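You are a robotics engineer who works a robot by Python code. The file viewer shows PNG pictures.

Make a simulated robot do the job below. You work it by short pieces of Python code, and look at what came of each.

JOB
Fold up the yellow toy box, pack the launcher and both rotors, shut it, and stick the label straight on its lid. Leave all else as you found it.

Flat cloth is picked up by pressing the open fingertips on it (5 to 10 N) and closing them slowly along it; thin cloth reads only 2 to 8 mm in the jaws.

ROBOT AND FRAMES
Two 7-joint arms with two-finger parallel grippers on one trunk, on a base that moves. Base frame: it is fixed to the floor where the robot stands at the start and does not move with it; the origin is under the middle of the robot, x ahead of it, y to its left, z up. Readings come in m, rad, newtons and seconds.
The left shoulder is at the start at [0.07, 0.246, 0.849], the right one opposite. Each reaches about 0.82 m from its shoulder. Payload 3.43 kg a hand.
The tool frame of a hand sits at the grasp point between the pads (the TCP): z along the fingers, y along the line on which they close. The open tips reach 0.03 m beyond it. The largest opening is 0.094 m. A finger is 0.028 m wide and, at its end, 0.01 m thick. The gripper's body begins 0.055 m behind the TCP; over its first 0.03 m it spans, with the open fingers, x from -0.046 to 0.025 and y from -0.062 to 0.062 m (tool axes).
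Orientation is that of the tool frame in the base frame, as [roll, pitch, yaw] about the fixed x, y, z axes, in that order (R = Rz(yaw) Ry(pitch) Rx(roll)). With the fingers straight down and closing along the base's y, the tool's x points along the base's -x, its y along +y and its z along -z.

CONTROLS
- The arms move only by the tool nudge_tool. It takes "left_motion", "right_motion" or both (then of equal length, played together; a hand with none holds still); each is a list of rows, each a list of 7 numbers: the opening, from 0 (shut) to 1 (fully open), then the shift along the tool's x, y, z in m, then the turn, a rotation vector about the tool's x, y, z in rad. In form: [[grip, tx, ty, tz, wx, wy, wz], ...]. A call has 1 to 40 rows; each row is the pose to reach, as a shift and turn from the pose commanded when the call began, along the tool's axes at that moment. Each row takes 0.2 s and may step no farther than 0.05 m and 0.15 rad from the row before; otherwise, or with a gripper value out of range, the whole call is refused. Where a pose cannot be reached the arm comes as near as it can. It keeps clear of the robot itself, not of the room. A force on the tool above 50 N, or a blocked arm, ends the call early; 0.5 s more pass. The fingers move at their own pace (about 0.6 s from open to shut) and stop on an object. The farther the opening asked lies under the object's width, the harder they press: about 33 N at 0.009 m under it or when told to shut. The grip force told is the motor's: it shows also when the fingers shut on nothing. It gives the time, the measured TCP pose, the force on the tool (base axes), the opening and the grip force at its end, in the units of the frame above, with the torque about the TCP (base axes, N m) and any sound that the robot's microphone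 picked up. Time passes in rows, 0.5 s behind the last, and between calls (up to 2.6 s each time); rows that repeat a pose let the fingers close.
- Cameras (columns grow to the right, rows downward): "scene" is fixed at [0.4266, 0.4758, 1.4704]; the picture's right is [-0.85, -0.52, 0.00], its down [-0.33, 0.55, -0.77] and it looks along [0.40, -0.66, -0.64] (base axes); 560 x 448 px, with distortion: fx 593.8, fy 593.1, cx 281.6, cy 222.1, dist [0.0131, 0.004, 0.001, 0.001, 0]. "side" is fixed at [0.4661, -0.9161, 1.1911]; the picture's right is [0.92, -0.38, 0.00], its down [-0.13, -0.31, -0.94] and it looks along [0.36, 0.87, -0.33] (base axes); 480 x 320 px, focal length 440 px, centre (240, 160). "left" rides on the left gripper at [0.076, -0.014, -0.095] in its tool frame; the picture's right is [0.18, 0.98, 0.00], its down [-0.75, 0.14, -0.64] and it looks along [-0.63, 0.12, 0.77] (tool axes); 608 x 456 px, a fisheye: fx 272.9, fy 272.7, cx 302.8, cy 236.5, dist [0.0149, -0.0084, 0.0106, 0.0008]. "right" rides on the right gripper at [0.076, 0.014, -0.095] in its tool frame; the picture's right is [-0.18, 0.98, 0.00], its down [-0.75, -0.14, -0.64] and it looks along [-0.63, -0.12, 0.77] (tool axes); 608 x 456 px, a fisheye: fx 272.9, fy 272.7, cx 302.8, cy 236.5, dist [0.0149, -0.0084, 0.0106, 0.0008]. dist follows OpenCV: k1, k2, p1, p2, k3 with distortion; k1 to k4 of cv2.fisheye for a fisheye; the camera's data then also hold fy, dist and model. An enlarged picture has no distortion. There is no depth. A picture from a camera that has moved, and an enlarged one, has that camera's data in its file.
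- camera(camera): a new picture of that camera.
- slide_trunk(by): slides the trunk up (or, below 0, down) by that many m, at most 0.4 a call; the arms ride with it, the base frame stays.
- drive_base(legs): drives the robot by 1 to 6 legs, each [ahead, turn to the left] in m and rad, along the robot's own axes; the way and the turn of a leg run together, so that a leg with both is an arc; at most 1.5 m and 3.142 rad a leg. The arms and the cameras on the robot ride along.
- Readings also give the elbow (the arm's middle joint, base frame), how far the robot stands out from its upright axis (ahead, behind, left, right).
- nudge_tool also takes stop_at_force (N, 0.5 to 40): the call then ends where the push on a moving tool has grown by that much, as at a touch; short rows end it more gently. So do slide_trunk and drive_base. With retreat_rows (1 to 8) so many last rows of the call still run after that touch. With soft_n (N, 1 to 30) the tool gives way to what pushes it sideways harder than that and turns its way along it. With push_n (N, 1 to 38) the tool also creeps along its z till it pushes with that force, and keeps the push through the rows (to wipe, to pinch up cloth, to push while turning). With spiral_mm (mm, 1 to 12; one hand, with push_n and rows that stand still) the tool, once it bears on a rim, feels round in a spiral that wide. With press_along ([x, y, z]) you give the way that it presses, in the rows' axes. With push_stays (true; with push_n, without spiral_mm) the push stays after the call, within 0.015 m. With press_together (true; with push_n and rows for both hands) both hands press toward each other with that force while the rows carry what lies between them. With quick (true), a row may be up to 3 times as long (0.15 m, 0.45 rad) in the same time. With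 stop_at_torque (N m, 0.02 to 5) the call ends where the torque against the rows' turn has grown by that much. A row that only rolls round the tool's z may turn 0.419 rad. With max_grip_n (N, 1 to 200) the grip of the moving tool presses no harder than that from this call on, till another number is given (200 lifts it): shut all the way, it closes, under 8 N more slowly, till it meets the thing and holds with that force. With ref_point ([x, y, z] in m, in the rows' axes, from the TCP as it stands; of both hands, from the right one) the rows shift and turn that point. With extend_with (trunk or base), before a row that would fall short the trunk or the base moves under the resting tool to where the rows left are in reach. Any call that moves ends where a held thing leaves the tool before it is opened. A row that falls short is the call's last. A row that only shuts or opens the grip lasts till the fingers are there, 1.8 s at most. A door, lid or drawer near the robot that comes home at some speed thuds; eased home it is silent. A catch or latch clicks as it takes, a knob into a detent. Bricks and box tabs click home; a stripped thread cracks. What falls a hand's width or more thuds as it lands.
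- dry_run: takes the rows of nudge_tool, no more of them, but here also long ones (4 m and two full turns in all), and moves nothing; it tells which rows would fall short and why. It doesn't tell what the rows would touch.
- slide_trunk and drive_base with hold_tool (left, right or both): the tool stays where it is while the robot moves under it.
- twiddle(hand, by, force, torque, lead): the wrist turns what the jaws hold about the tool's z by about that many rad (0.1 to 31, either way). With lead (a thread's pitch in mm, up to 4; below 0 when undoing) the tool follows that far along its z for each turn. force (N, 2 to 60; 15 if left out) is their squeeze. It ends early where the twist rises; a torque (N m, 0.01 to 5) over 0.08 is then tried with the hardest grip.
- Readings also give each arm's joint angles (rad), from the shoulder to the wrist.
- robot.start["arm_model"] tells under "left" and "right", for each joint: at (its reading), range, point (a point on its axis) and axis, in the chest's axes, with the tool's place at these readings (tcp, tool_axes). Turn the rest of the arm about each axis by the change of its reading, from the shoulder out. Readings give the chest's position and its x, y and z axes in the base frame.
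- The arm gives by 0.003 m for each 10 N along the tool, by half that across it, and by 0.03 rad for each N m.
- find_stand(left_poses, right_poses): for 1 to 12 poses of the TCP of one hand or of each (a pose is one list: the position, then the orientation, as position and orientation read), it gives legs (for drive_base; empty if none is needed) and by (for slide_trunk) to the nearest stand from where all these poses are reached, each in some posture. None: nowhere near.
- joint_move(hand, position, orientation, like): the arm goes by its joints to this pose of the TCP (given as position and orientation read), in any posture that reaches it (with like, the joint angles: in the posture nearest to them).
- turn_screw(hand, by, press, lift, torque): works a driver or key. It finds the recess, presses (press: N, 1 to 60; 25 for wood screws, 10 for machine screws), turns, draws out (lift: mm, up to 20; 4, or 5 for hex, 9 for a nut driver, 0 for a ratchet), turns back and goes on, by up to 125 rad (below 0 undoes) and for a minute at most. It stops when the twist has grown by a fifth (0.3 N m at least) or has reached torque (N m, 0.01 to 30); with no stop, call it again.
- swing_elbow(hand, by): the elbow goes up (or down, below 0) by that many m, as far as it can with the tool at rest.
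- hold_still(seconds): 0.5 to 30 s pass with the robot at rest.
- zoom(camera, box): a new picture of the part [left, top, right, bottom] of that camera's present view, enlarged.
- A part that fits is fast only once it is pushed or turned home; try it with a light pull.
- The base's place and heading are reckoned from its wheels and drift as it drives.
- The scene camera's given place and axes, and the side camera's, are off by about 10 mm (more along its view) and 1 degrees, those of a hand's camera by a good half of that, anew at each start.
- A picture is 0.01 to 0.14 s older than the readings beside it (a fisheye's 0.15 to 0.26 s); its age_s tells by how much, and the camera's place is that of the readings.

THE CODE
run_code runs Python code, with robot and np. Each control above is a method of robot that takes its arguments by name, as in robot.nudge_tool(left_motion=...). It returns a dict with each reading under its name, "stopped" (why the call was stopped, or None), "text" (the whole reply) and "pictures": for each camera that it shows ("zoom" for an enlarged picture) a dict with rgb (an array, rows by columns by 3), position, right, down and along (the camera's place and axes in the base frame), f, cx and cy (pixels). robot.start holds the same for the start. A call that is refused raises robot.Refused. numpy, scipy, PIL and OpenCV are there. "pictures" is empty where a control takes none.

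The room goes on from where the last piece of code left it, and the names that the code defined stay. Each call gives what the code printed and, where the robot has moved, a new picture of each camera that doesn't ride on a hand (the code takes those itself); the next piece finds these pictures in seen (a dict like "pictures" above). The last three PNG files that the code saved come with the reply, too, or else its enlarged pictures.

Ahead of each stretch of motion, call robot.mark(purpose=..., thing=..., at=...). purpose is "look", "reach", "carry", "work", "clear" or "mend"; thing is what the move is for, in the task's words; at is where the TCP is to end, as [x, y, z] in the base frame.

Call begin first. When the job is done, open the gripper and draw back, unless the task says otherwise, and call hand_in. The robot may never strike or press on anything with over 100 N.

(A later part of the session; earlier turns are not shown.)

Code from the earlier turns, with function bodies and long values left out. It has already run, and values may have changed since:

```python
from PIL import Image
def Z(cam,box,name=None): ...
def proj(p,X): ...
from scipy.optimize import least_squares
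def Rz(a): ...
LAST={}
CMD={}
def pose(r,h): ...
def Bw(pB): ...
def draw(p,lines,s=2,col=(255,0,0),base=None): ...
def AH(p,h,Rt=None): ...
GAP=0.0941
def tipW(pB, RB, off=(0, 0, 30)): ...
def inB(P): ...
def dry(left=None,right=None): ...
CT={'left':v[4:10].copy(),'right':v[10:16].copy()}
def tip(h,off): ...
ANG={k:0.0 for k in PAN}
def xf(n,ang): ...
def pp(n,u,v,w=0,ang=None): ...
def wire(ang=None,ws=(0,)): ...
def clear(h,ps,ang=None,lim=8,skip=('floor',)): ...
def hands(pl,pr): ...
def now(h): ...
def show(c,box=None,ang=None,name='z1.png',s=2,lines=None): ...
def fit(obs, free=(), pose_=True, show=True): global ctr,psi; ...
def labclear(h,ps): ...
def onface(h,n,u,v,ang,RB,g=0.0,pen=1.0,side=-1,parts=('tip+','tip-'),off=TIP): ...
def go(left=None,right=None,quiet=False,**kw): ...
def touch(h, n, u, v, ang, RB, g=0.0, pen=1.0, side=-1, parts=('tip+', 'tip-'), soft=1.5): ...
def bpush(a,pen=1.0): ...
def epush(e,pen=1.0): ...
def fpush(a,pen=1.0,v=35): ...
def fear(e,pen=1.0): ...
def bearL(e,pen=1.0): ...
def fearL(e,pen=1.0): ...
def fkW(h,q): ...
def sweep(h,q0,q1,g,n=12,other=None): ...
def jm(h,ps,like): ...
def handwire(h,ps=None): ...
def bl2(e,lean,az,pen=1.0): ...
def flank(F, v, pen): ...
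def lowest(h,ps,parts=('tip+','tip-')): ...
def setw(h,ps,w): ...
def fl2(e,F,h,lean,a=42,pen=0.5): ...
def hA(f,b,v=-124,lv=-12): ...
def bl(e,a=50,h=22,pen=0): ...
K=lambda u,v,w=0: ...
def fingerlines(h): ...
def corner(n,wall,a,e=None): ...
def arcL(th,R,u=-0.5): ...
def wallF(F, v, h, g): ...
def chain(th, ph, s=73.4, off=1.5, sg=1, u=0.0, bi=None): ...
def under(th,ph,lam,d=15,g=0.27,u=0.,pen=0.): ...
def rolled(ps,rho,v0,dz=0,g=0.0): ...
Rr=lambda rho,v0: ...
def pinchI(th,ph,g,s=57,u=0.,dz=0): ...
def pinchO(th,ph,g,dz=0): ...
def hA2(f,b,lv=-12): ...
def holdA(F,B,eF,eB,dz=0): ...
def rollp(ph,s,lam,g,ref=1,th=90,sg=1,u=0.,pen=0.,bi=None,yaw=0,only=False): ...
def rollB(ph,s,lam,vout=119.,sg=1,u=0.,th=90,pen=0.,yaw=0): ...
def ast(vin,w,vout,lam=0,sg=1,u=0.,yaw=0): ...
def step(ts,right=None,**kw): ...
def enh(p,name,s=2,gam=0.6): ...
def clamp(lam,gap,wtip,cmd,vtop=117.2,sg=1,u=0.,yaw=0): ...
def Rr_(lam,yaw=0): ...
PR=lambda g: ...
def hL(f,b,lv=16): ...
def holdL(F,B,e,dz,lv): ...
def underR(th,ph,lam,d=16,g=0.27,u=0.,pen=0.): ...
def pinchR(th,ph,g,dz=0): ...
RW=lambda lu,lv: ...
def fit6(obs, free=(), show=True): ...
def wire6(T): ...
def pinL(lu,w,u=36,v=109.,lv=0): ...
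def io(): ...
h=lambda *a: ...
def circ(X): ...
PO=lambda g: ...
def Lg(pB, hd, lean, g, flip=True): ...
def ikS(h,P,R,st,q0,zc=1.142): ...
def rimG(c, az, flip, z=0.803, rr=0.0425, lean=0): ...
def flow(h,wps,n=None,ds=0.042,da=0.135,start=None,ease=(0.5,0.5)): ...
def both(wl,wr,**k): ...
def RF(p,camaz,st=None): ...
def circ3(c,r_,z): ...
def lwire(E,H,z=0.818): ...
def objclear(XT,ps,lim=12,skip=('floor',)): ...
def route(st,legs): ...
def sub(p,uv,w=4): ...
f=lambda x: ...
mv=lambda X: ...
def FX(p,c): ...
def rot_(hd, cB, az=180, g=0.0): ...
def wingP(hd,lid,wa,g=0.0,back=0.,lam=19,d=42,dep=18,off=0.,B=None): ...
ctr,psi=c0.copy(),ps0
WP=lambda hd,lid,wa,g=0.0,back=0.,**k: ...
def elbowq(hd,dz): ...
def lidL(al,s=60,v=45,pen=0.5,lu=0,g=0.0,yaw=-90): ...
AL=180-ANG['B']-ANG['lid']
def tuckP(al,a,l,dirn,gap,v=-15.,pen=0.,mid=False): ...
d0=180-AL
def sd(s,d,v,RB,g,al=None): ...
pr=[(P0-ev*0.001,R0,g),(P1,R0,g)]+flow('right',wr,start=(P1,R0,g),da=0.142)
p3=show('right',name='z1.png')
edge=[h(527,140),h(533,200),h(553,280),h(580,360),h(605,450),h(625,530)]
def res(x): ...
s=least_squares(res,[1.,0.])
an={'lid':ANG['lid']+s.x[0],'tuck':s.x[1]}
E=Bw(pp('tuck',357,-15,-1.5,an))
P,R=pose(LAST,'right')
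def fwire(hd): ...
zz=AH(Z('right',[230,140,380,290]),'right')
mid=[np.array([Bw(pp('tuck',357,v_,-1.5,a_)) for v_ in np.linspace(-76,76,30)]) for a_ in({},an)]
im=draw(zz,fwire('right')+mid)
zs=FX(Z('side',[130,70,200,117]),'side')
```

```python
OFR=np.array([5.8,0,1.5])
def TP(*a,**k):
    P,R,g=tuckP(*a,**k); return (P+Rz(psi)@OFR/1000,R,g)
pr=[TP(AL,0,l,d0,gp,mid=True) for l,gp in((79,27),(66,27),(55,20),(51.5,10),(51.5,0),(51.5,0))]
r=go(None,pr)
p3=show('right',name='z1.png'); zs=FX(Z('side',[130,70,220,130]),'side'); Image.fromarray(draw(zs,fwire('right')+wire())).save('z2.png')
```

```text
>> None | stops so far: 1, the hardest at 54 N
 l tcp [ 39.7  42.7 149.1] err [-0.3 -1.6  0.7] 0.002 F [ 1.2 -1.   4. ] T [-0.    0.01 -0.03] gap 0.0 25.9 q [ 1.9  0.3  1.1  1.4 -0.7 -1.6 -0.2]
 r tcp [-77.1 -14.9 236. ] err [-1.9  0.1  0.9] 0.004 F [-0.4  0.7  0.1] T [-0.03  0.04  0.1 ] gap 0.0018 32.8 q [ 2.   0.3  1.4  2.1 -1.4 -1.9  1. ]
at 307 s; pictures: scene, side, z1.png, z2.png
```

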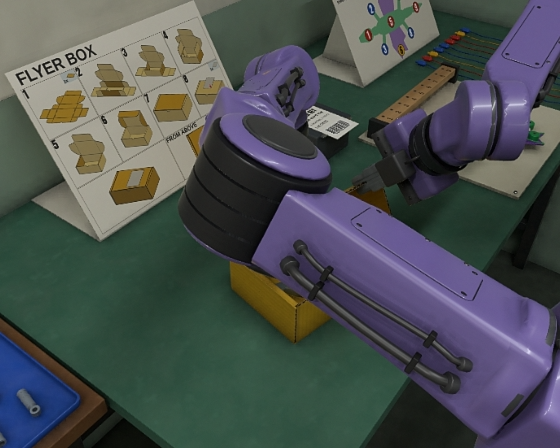

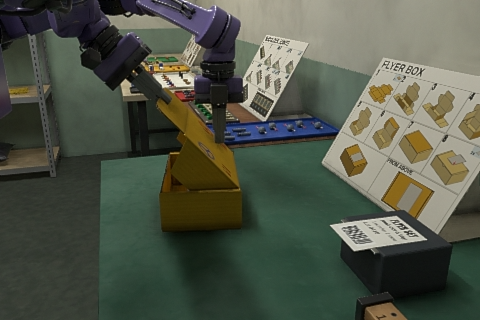

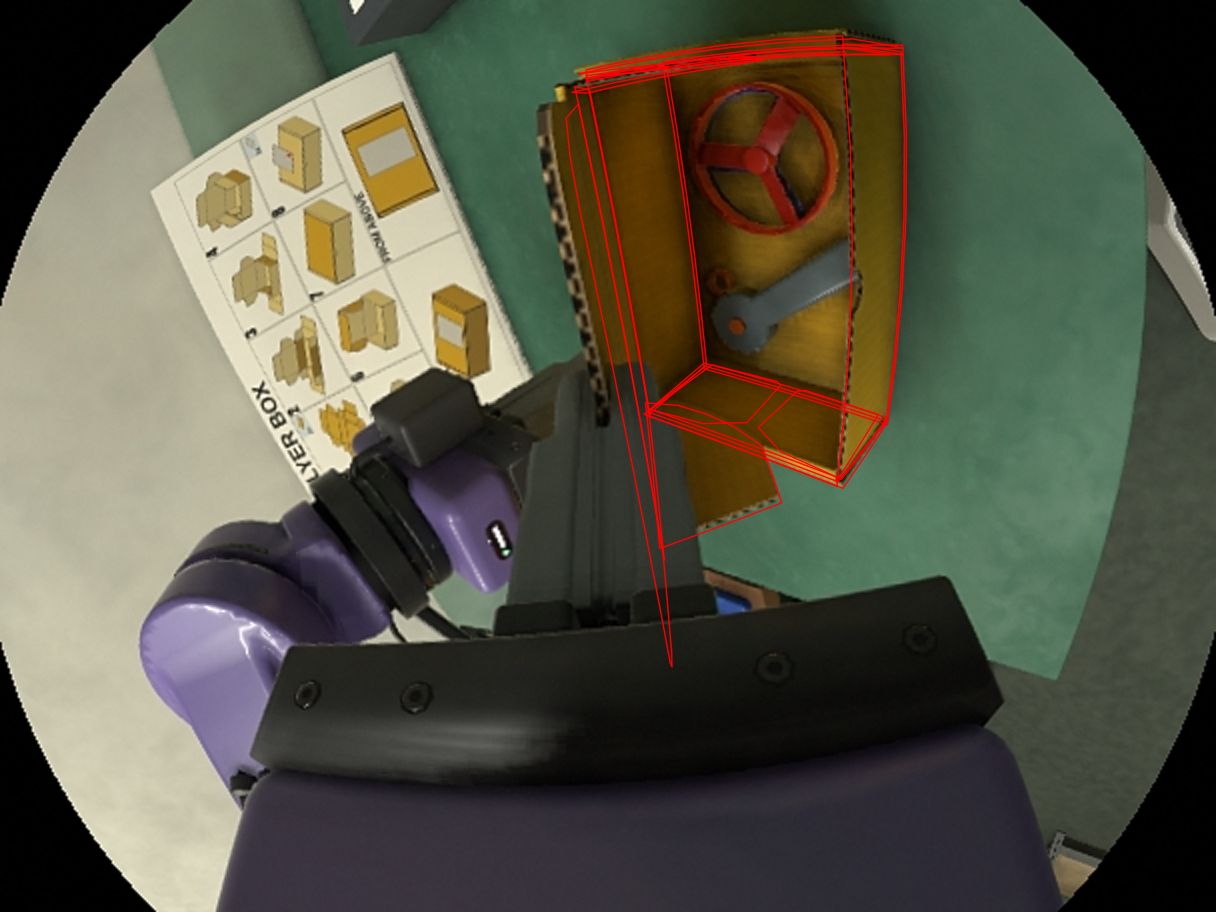

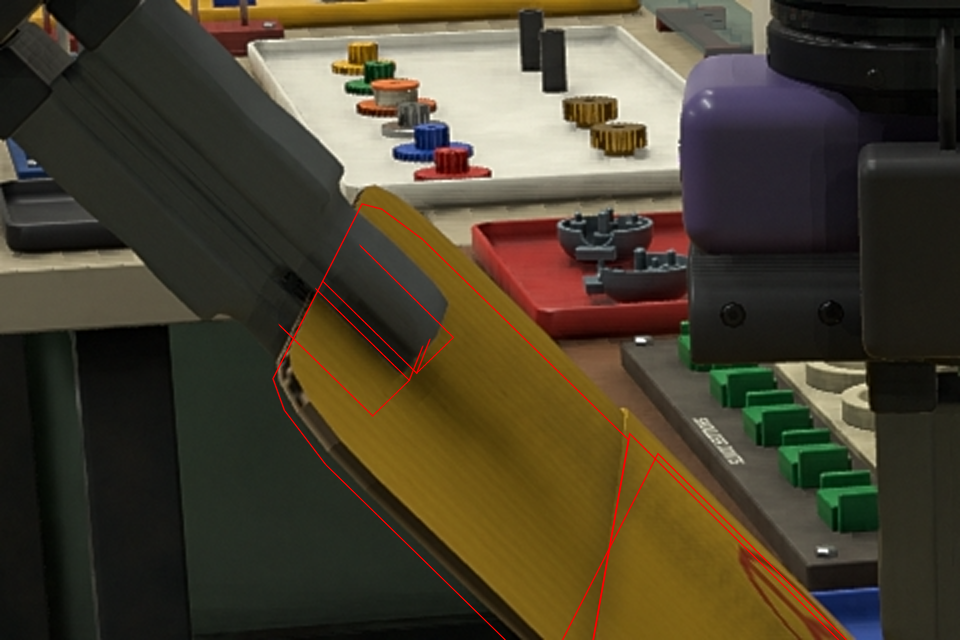

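```python
AL=46.5
S=[(2.5,136,3,0),(9,142,3,0),(16,149,3,0),(23,153,4,0),(30,153,6.3,0),(37,153,8.6,4.5),(44,153,10.7,7.8),(51,153,12.6,7.8),(58,153,14.4,11.8)]
pr=[TP(AL,a_,51.3,dn,gp)[:2]+(c_/GAP/1000,) for a_,dn,gp,c_ in S]
pl=[lidL(46.2,pen=0.6)]*len(pr)
print([hands(a,b) for a,b in zip(pl,pr)]); t_=dry(pl,pr)
robot.mark(purpose='work',thing='yellow toy box: fold the tuck flap and tuck it in',at=TP(22,112,35,150,0)[0].tolist())
if 'every row' in t_: r=go(pl,pr)
ANG.update(tuck=58,lid=180-ANG['B']-AL)
p3=show('right',name='z1.png'); p4=show('left',name='z3.png'); zs=FX(Z('side',[110,70,270,240]),'side'); Image.fromarray(draw(zs,wire())).save('z2.png')
```

```text
[36.8, 41.5, 46.5, 49.9, 52.7, 54.4, 56.3, 59.1, 60.4]
DRY 9 every row is in reach
 >> None | stops so far: 1, the hardest at 54 N
 l tcp [ 38.2  43.9 146.4] err [-0.1 -1.1 -0.7] 0.003 F [0.2 0.7 0.6] T [ 0.   -0.01  0.05] gap 0.0 25.3 q [ 1.9  0.3  1.1  1.4 -0.7 -1.5 -0.2]
 r tcp [-102.9  -15.5  173.4] err [-2.2 -0.5  0.1] 0.004 F [-2.1 -0.1  3.3] T [ 0.01 -0.06 -0.02] gap 0.0124 1.3 q [ 2.   0.1  1.1  2.2 -1.6 -2.1  1.5]
at 309 s; pictures: scene, side, z1.png, z3.png, z2.png
```

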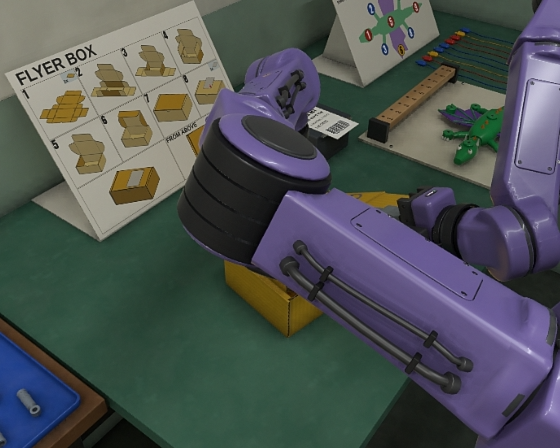

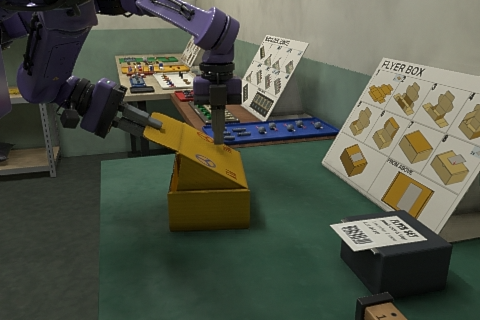

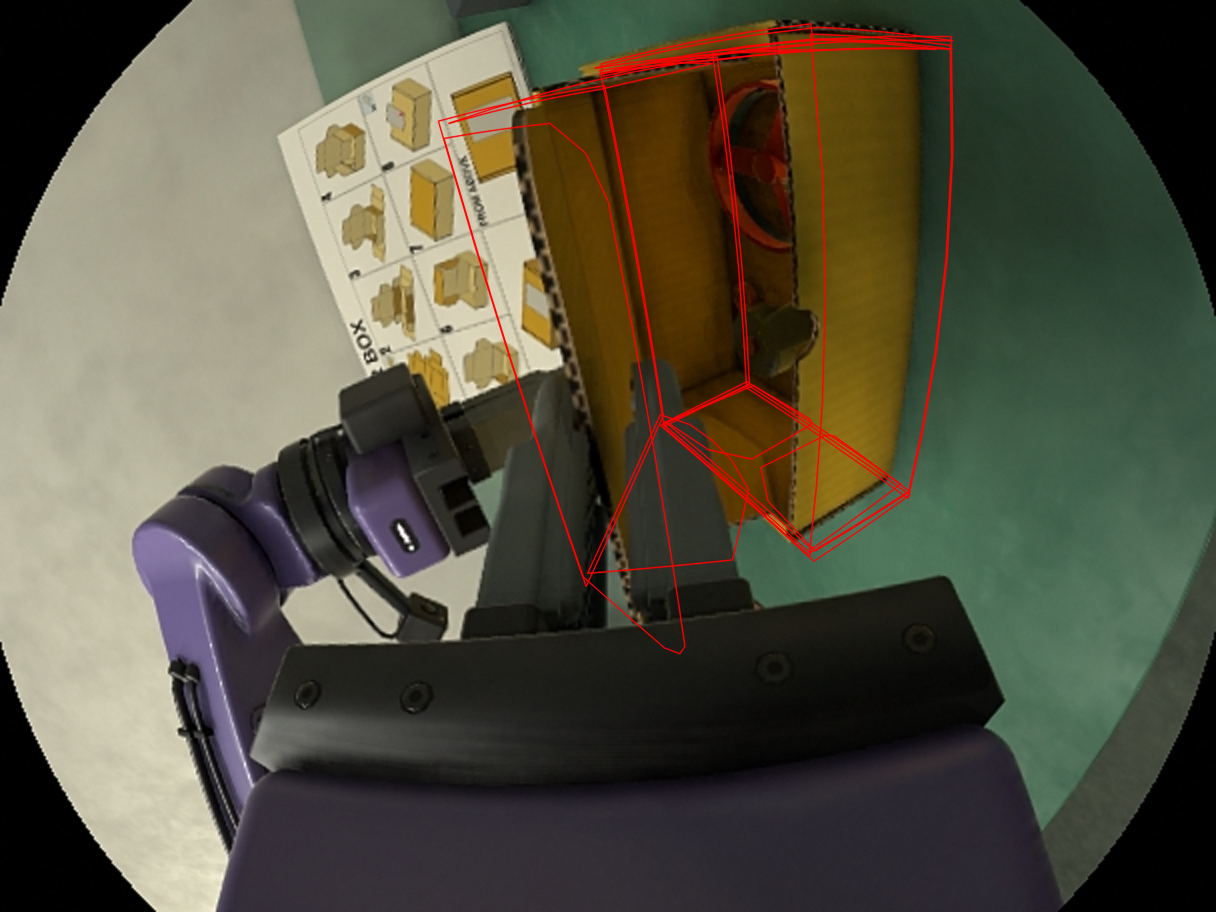

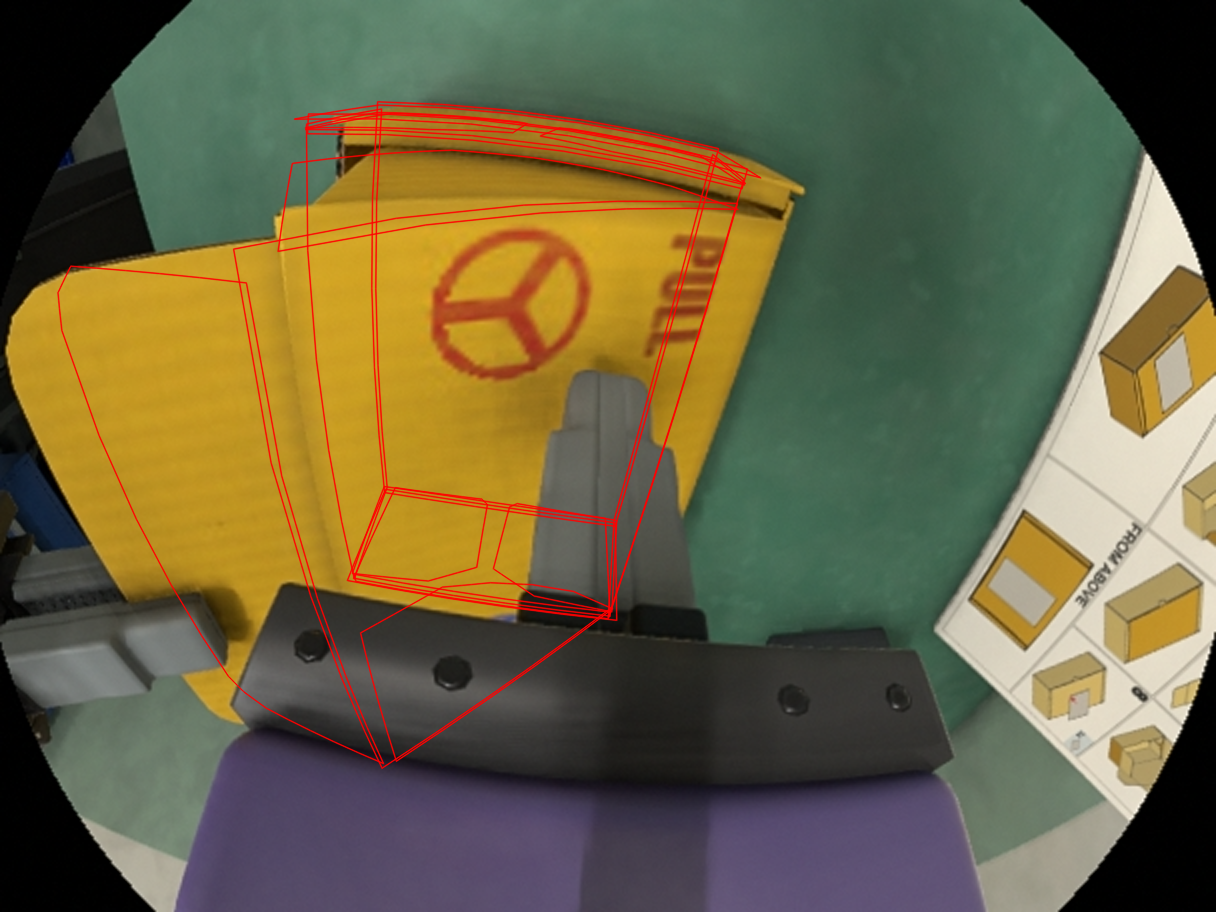

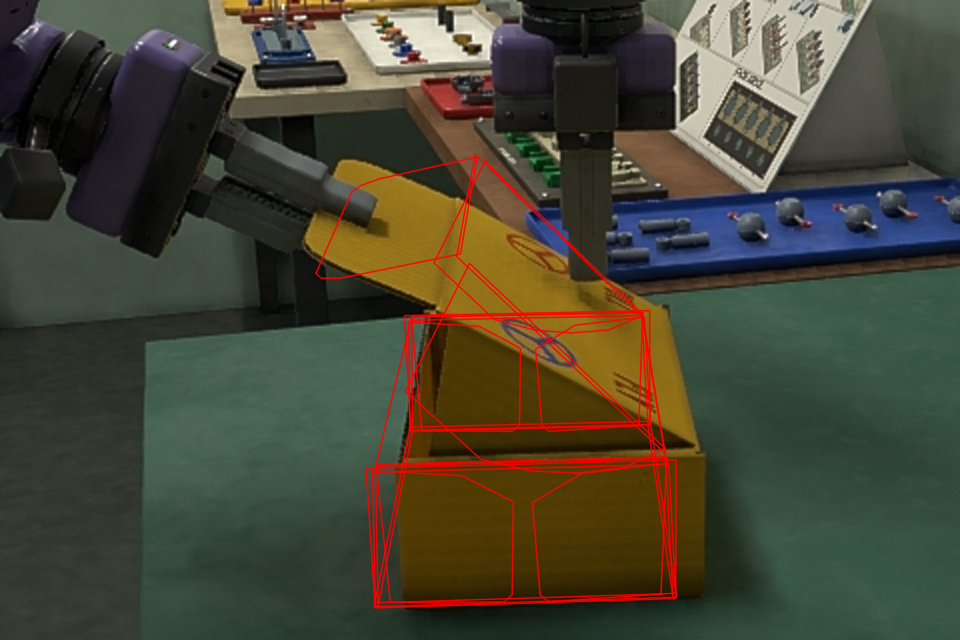

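```python
ANG.update(tuck=6,lid=58,B=92)
obs=[(p4,'oL',K(73,186,-2.5),(803,190)),(p4,'lid',K(286.4,100.5,-2),(278,215)),(p4,'lid',K(147.6,100.5,-2),(786,218)),(p4,'F',K(-146.8,108.7,-1.5),(340,128)),(p4,'tuck',K(343,93,-2),(57,280)),(p4,'tuck',K(357,76,-2),(9,330)),
(zs,'oR',K(73,-186,-2.5),(705,455)),(zs,'oR',K(73,-113,-3),(703,595)),(zs,'oR',K(-73,-113,-3),(404,604)),(zs,'lid',K(286.4,-100.5,-2.5),(436,309)),(zs,'lid',K(147.6,-100.5,-2),(695,445)),(zs,'lid',K(147.6,100.5,-2),(665,307)),(zs,'lid',K(286.4,100.5,-2.5),(457,200)),(p3,'F',K(-146.8,-108.7,-1.5),(774,32)),(p3,'F',K(-146.8,108.7,-1.5),(795,535))]
fit(obs,['B','lid','tuck','F']); AL=180-ANG['B']-ANG['lid']; print('alpha',AL,'hinge',pp('lid',147.6,0,-1.5),ctr,np.degrees(psi))
Image.fromarray(draw(p4,wire())).save('z3.png'); Image.fromarray(draw(zs,wire()+fwire('right'))).save('z2.png'); Image.fromarray(draw(p3,wire())).save('z1.png')
R_,t_=xf('tuck',ANG); gp=LAST['right_finger_gap']*1000
print('upper tip on flap',(tip('right',(0,-gp/2,30))-t_)@R_-[286.4,0,0],'lower',(tip('right',(0,gp/2,30))-t_)@R_-[286.4,0,0])
```

```text
shift [13.7 -1.   0. ] turn 0.02 {'B': 93.7, 'lid': 54.9, 'tuck': 16.6, 'F': 93.1} res(mm) [-0.1 -2.2 -1.7 -3.3 -3.3  0.4  1.6 -0.5 -4.6 -5.1  7.7  7.2  0.4  4.1  0.8  2.6 -0.5  2.9  2.3  2.  -0.2  3.3  0.9  4.7  2.6 -0.   2.7  1.3 -1.5  0.7]
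alpha 31.4 hinge [68.5052  0.     72.6451] [ 0.7262 -0.1462  0.8028] -18.86504764278511
upper tip on flap [ 41.1286 -14.4466 -11.7675] lower [ 43.7122 -14.4247   0.3603]
at 309 s; pictures: z3.png, z2.png, z1.png
```

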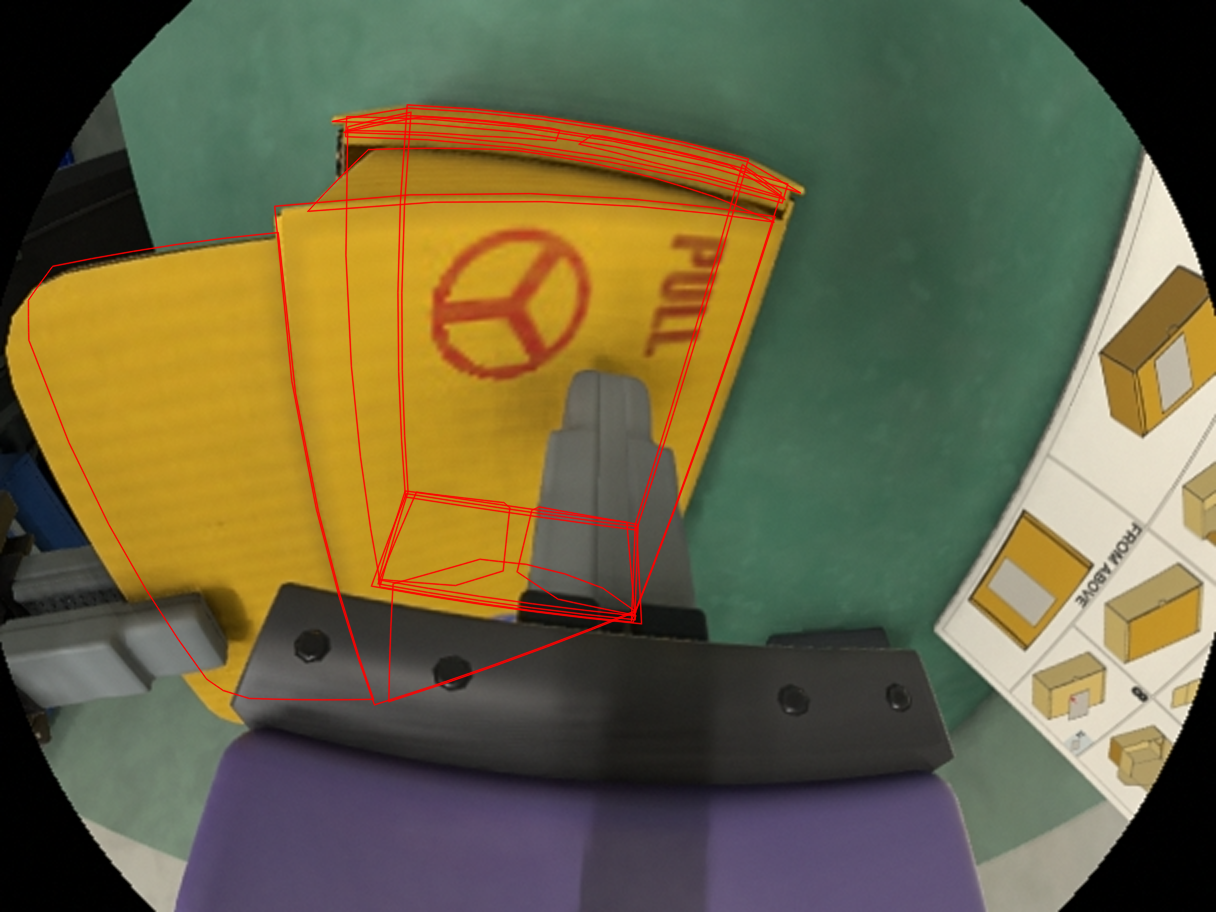

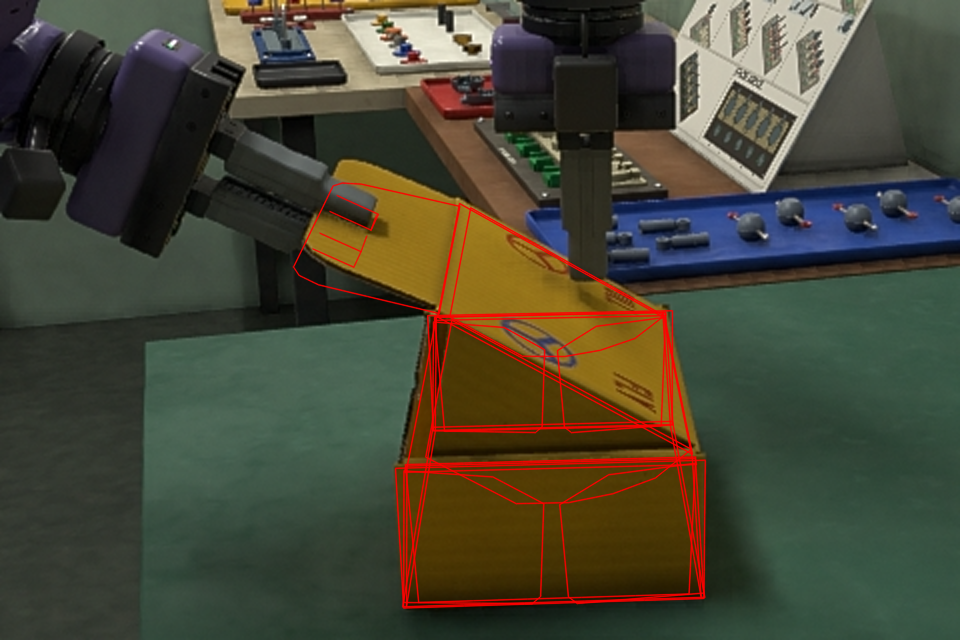

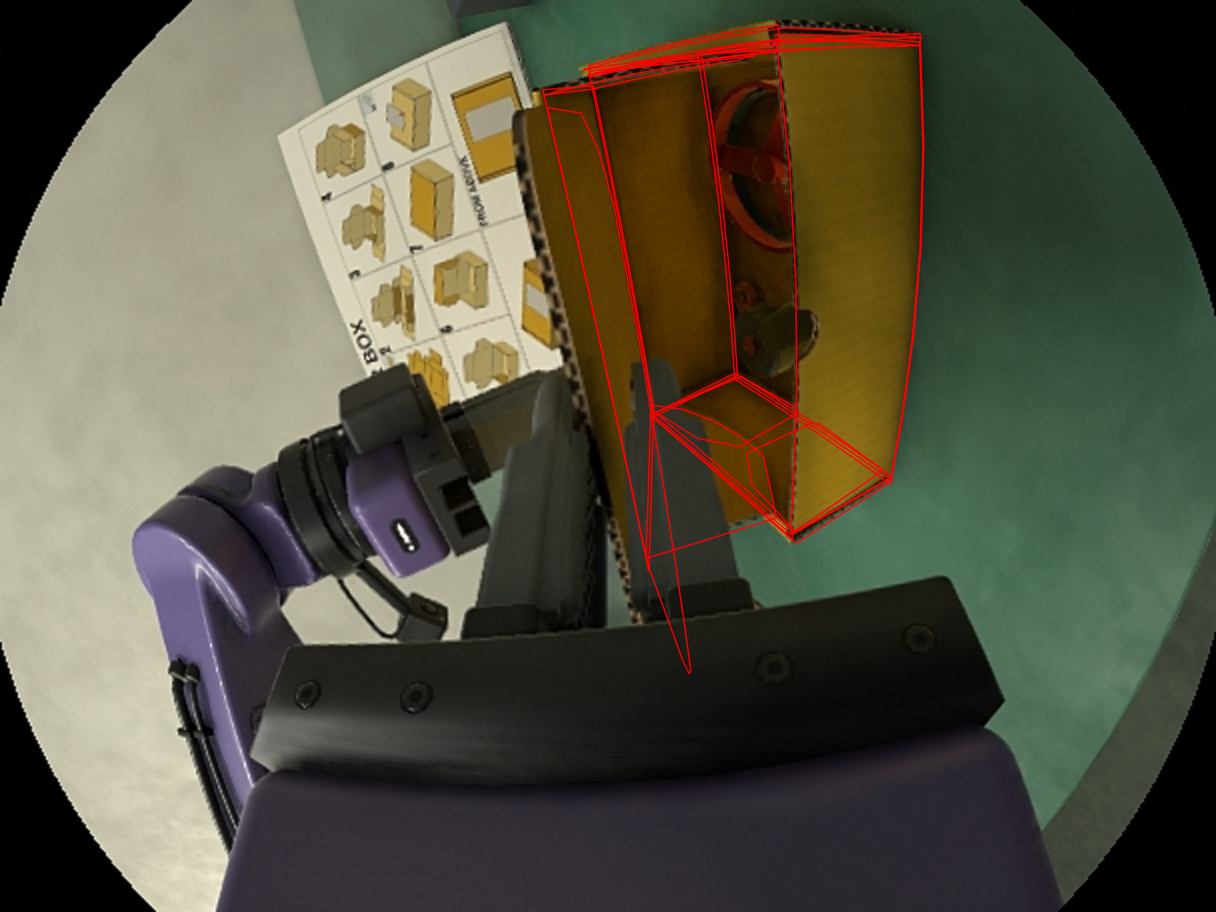

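```python
ANG.update(B=93.2,lid=55.4,tuck=5,F=92.3); AL=180-ANG['B']-ANG['lid']
R_,t_=xf('tuck',ANG); print('upper tip on flap',(tip('right',(0,-gp/2,30))-t_)@R_-[286.4,0,0])
wl=[(*tipW((30,70,122),RW(1,0)),0.0),pinL(3,104,48,116),pinL(4,84,50,120.5)+(0.015,),pinL(4,75,50,120.5)+(0.005,),pinL(4,67.5,50,120.5)+(0.004,)]
pl=flow('left',wl,ds=0.03,ease=(0.6,0.7))
for a in pl: print(inB(a[0]).round(0),clear('left',a,lim=10),clear('left',a,{'lid':180-93.2-49},lim=10) if a is pl[-1] else '')
t_=dry(pl)
robot.mark(purpose='mend',thing='yellow toy box: pin it on its left wall, as it slid',at=pl[-1][0].tolist())
if 'every row' in t_: r=go(pl)
print(lowest('left',now('left')))
p4=show('left',name='z3.png'); zs=FX(Z('side',[130,90,220,150]),'side'); Image.fromarray(draw(zs,wire()+fwire('right'))).save('z2.png'); p3=show('right',name='z1.png')
```

```text
upper tip on flap [ 42.9155 -14.4466  -2.965 ]
[ 28.  62. 151.] {} 
[ 38.  90. 149.] {} 
[ 49. 114. 137.] {} 
[ 51. 119. 123.] {'tip+:lid': 7.7, 'tip-:lid': 5.0, 'tip+:wL': 8.1, 'tip-:wL': 4.3} 
[ 52. 120. 113.] {'tip+:lid': 6.0, 'tip-:lid': 6.0, 'tip+:wL': 4.4, 'tip-:wL': 4.2, 'tip+:oL': 9.6, 'tip+:bL': 7.9, 'tip-:bL': 8.6, 'tip+:iL': 9.4} 
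[ 52. 120. 108.] {'tip+:B': 9.1, 'tip+:lid': 6.0, 'tip-:lid': 6.0, 'fin-:lid': 6.6, 'tip+:eBL': 8.9, 'tip+:wL': 4.3, 'tip-:wL': 4.1, 'fin-:wL': 7.5, 'tip+:oL': 5.1, 'tip-:oL': 5.8, 'tip+:bL': 3.4, 'tip-:bL': 4.1, 'tip+:iL': 4.8, 'tip-:iL': 5.5} 
[ 52. 120. 104.] {'tip+:B': 7.7, 'tip+:lid': 6.0, 'fin+:lid': 9.9, 'tip-:lid': 6.0, 'fin-:lid': 3.9, 'tip+:eBL': 5.0, 'tip-:eBL': 6.8, 'tip+:wL': 4.1, 'tip-:wL': 3.9, 'fin-:wL': 4.3, 'tip+:oL': 1.1, 'tip-:oL': 1.8, 'tip+:bL': 0.0, 'tip-:bL': 0.1, 'tip+:iL': 0.9, 'tip-:iL': 1.6} 
[ 52. 120. 100.] {'tip+:B': 7.5, 'tip+:lid': 6.0, 'fin+:lid': 6.9, 'tip-:lid': 6.0, 'fin-:lid': 3.0, 'tip+:eBL': 1.3, 'tip-:eBL': 3.0, 'tip+:wL': 4.0, 'fin+:wL': 7.8, 'tip-:wL': 3.8, 'fin-:wL': 1.7, 'tip+:oL': 0.0, 'tip-:oL': 0.0, 'tip+:bL': 0.0, 'tip-:bL': 0.0, 'tip+:iL': 0.0, 'tip-:iL': 0.0} 
[ 52. 120.  98.] {'tip+:B': 7.5, 'tip+:lid': 6.0, 'fin+:lid': 5.2, 'tip-:lid': 6.0, 'fin-:lid': 3.0, 'tip+:eBL': 0.0, 'tip-:eBL': 0.7, 'tip+:wL': 3.9, 'fin+:wL': 5.9, 'tip-:wL': 3.7, 'fin-:wL': 1.4, 'tip+:oL': 0.0, 'tip-:oL': 0.0, 'tip+:bL': 0.0, 'tip-:bL': 0.0, 'tip+:iL': 0.0, 'tip-:iL': 0.0} {'tip+:B': 7.5, 'tip+:lid': 6.0, 'fin+:lid': 3.0, 'tip-:lid': 6.0, 'fin-:lid': 3.0, 'body:lid': 1.6, 'tip+:eBL': 0.0, 'tip-:eBL': 0.7, 'tip+:wL': 3.7, 'fin+:wL': 1.4, 'tip-:wL': 3.4, 'fin-:wL': 1.0, 'body:wL': 3.1, 'tip+:oL': 0.0, 'tip-:oL': 0.0, 'tip+:bL': 0.0, 'tip-:bL': 0.0, 'tip+:iL': 0.0, 'tip-:iL': 0.0}
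DRY 9 every row is in reach
 >> None | stops so far: 1, the hardest at 54 N
 l tcp [ 52.9 119.2 105.7] err [ 0.8 -1.3  7.6] 0.005 F [-3.6  2.4 15.5] T [-0.12  0.03 -0.03] gap 0.0 26.4 q [ 1.8  0.4  1.1  1.2 -0.7 -1.6 -0.4]
 r tcp [-116.4  -14.   172.7] err [-1.9  0.1 -0.6] 0.003 F [ 0.9 -0.   1.1] T [ 0.03 -0.03  0.02] gap 0.0124 0.4 q [ 2.   0.1  1.1  2.2 -1.6 -2.1  1.5]
[ 60.9049 105.1338  75.1091]
at 311 s; pictures: scene, side, z3.png, z2.png, z1.png
```

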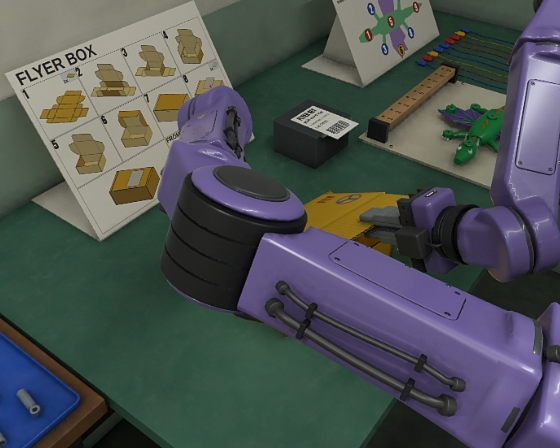

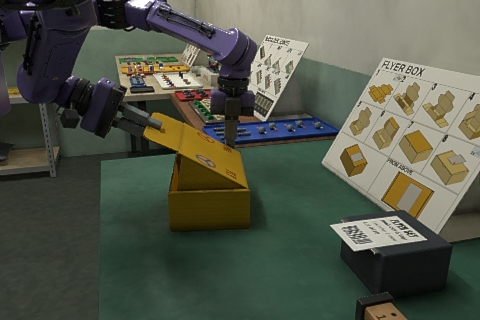

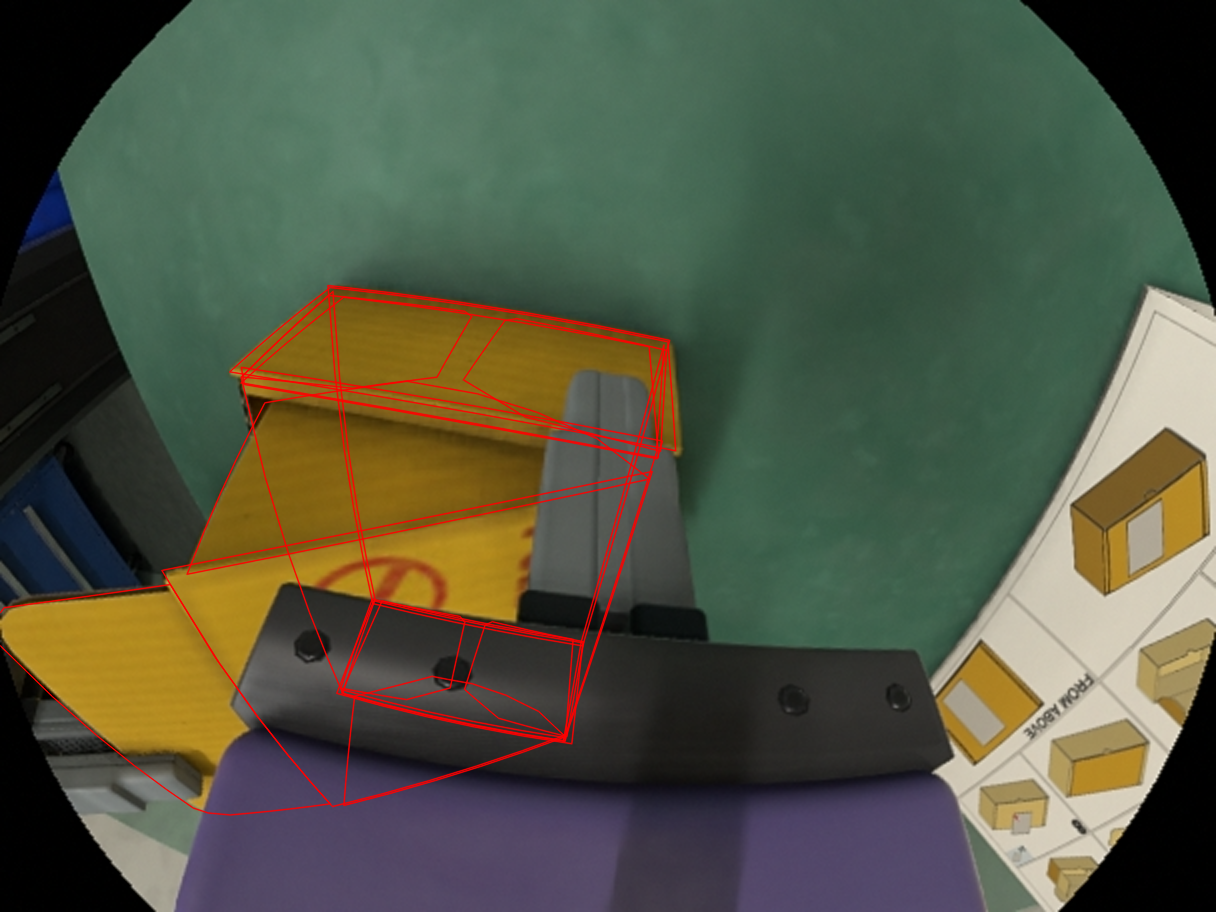

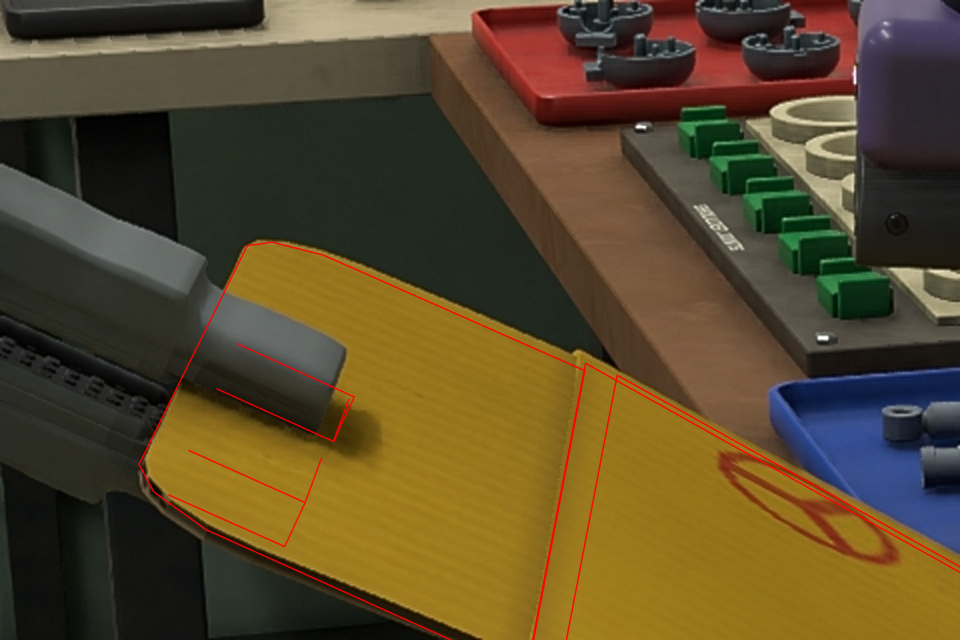

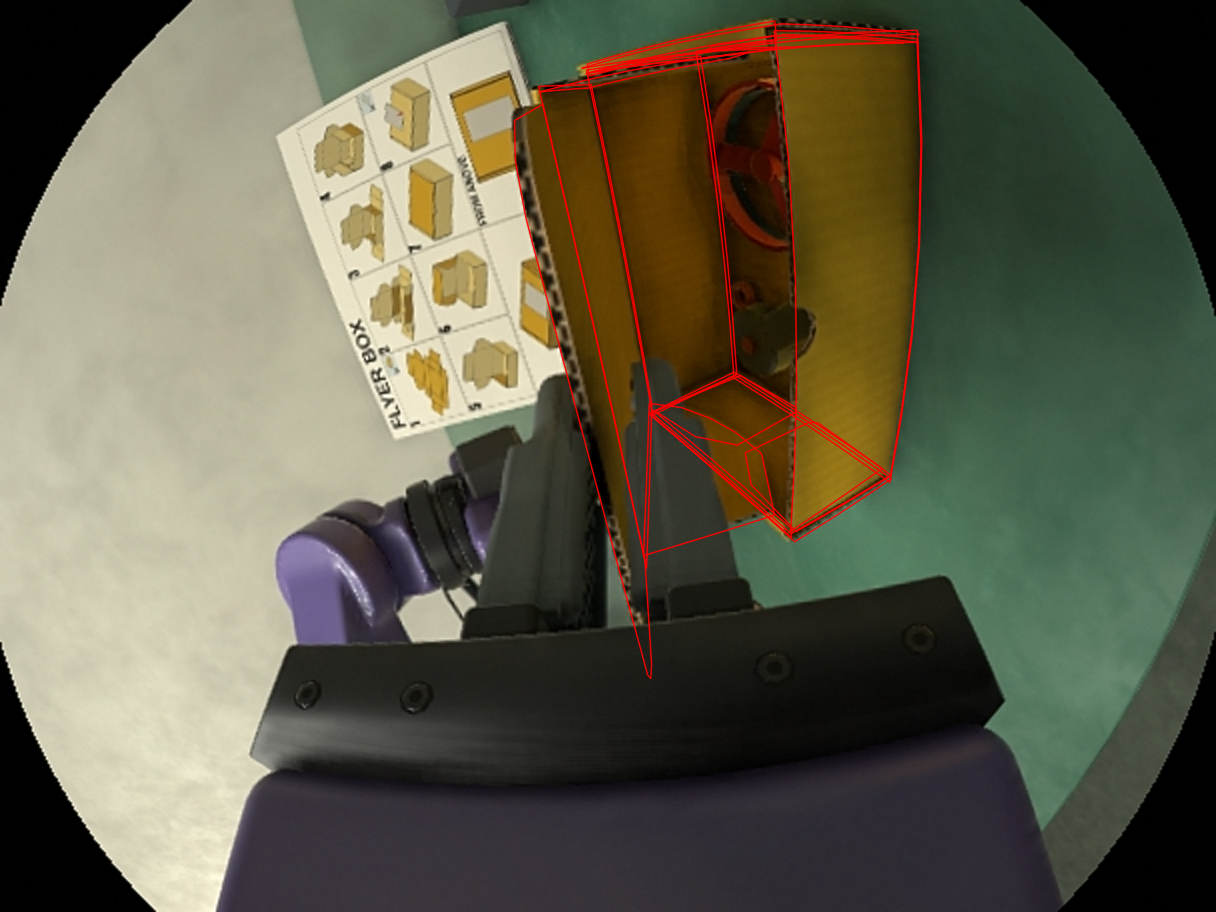

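```python
OFR=np.array([4.2,0,0.2])
S=[(31.4,5,50,12.4,12.4),(31.4,5,52,8,8),(31.4,5,52,3,0),(31.4,5,52,3,0),(34,8.5,52,3,0),(37.5,14,52,3,0),(40.5,20,52,3,0),(43,26.5,52,3,0),(43.5,33,52,3,0),(43.5,39,52,3,0)]
pr=[TP(al,a_,l,180-al+a_,gp)[:2]+(c_/GAP/1000,) for al,a_,l,gp,c_ in S]
pl=[pinL(5,64,50,121.5)]*len(pr)
print(inB(CMD['right'][0]).round(1),[inB(b[0]).round(1) for b in pr[:3]],[hands(a,b) for a,b in zip(pl,pr)]); t_=dry(pl,pr)
robot.mark(purpose='work',thing='yellow toy box: fold the tuck flap and tuck it in',at=TP(22,112,35,150,0)[0].tolist())
if 'every row' in t_: r=go(pl,pr)
AL=43.5; ANG.update(tuck=39,lid=180-ANG['B']-AL)
p3=show('right',name='z1.png'); p4=show('left',name='z3.png'); zs=FX(Z('side',[110,70,270,240]),'side'); Image.fromarray(draw(zs,wire()+fwire('right'))).save('z2.png')
```

```text
[-114.5  -14.   173.3] [array([-118.9,  -15. ,  176.6]), array([-119.7,  -15. ,  179.4]), array([-118.6,  -15. ,  181.7])] [128.6, 129.8, 130.2, 130.2, 128.4, 126.1, 124.3, 123.0, 123.6, 124.5]
DRY 10 every row is in reach
 >> None | stops so far: 1, the hardest at 54 N
 l tcp [ 52.7 119.7 104.4] err [ 0.1 -1.8  9.6] 0.013 F [-4.6  1.3 21.8] T [-0.24  0.05  0.  ] gap 0.0 26.1 q [ 1.8  0.4  1.1  1.2 -0.7 -1.6 -0.5]
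 r tcp [-113.2  -15.3  174.4] err [-4.1 -0.3 -0.5] 0.008 F [ 1.2  1.5 -2.7] T [-0.05  0.43  0.01] gap 0.0021 32.5 q [ 2.1 -0.2  0.9  2.2 -1.5 -2.5  2. ]
at 314 s; pictures: scene, side, z1.png, z3.png, z2.png
```

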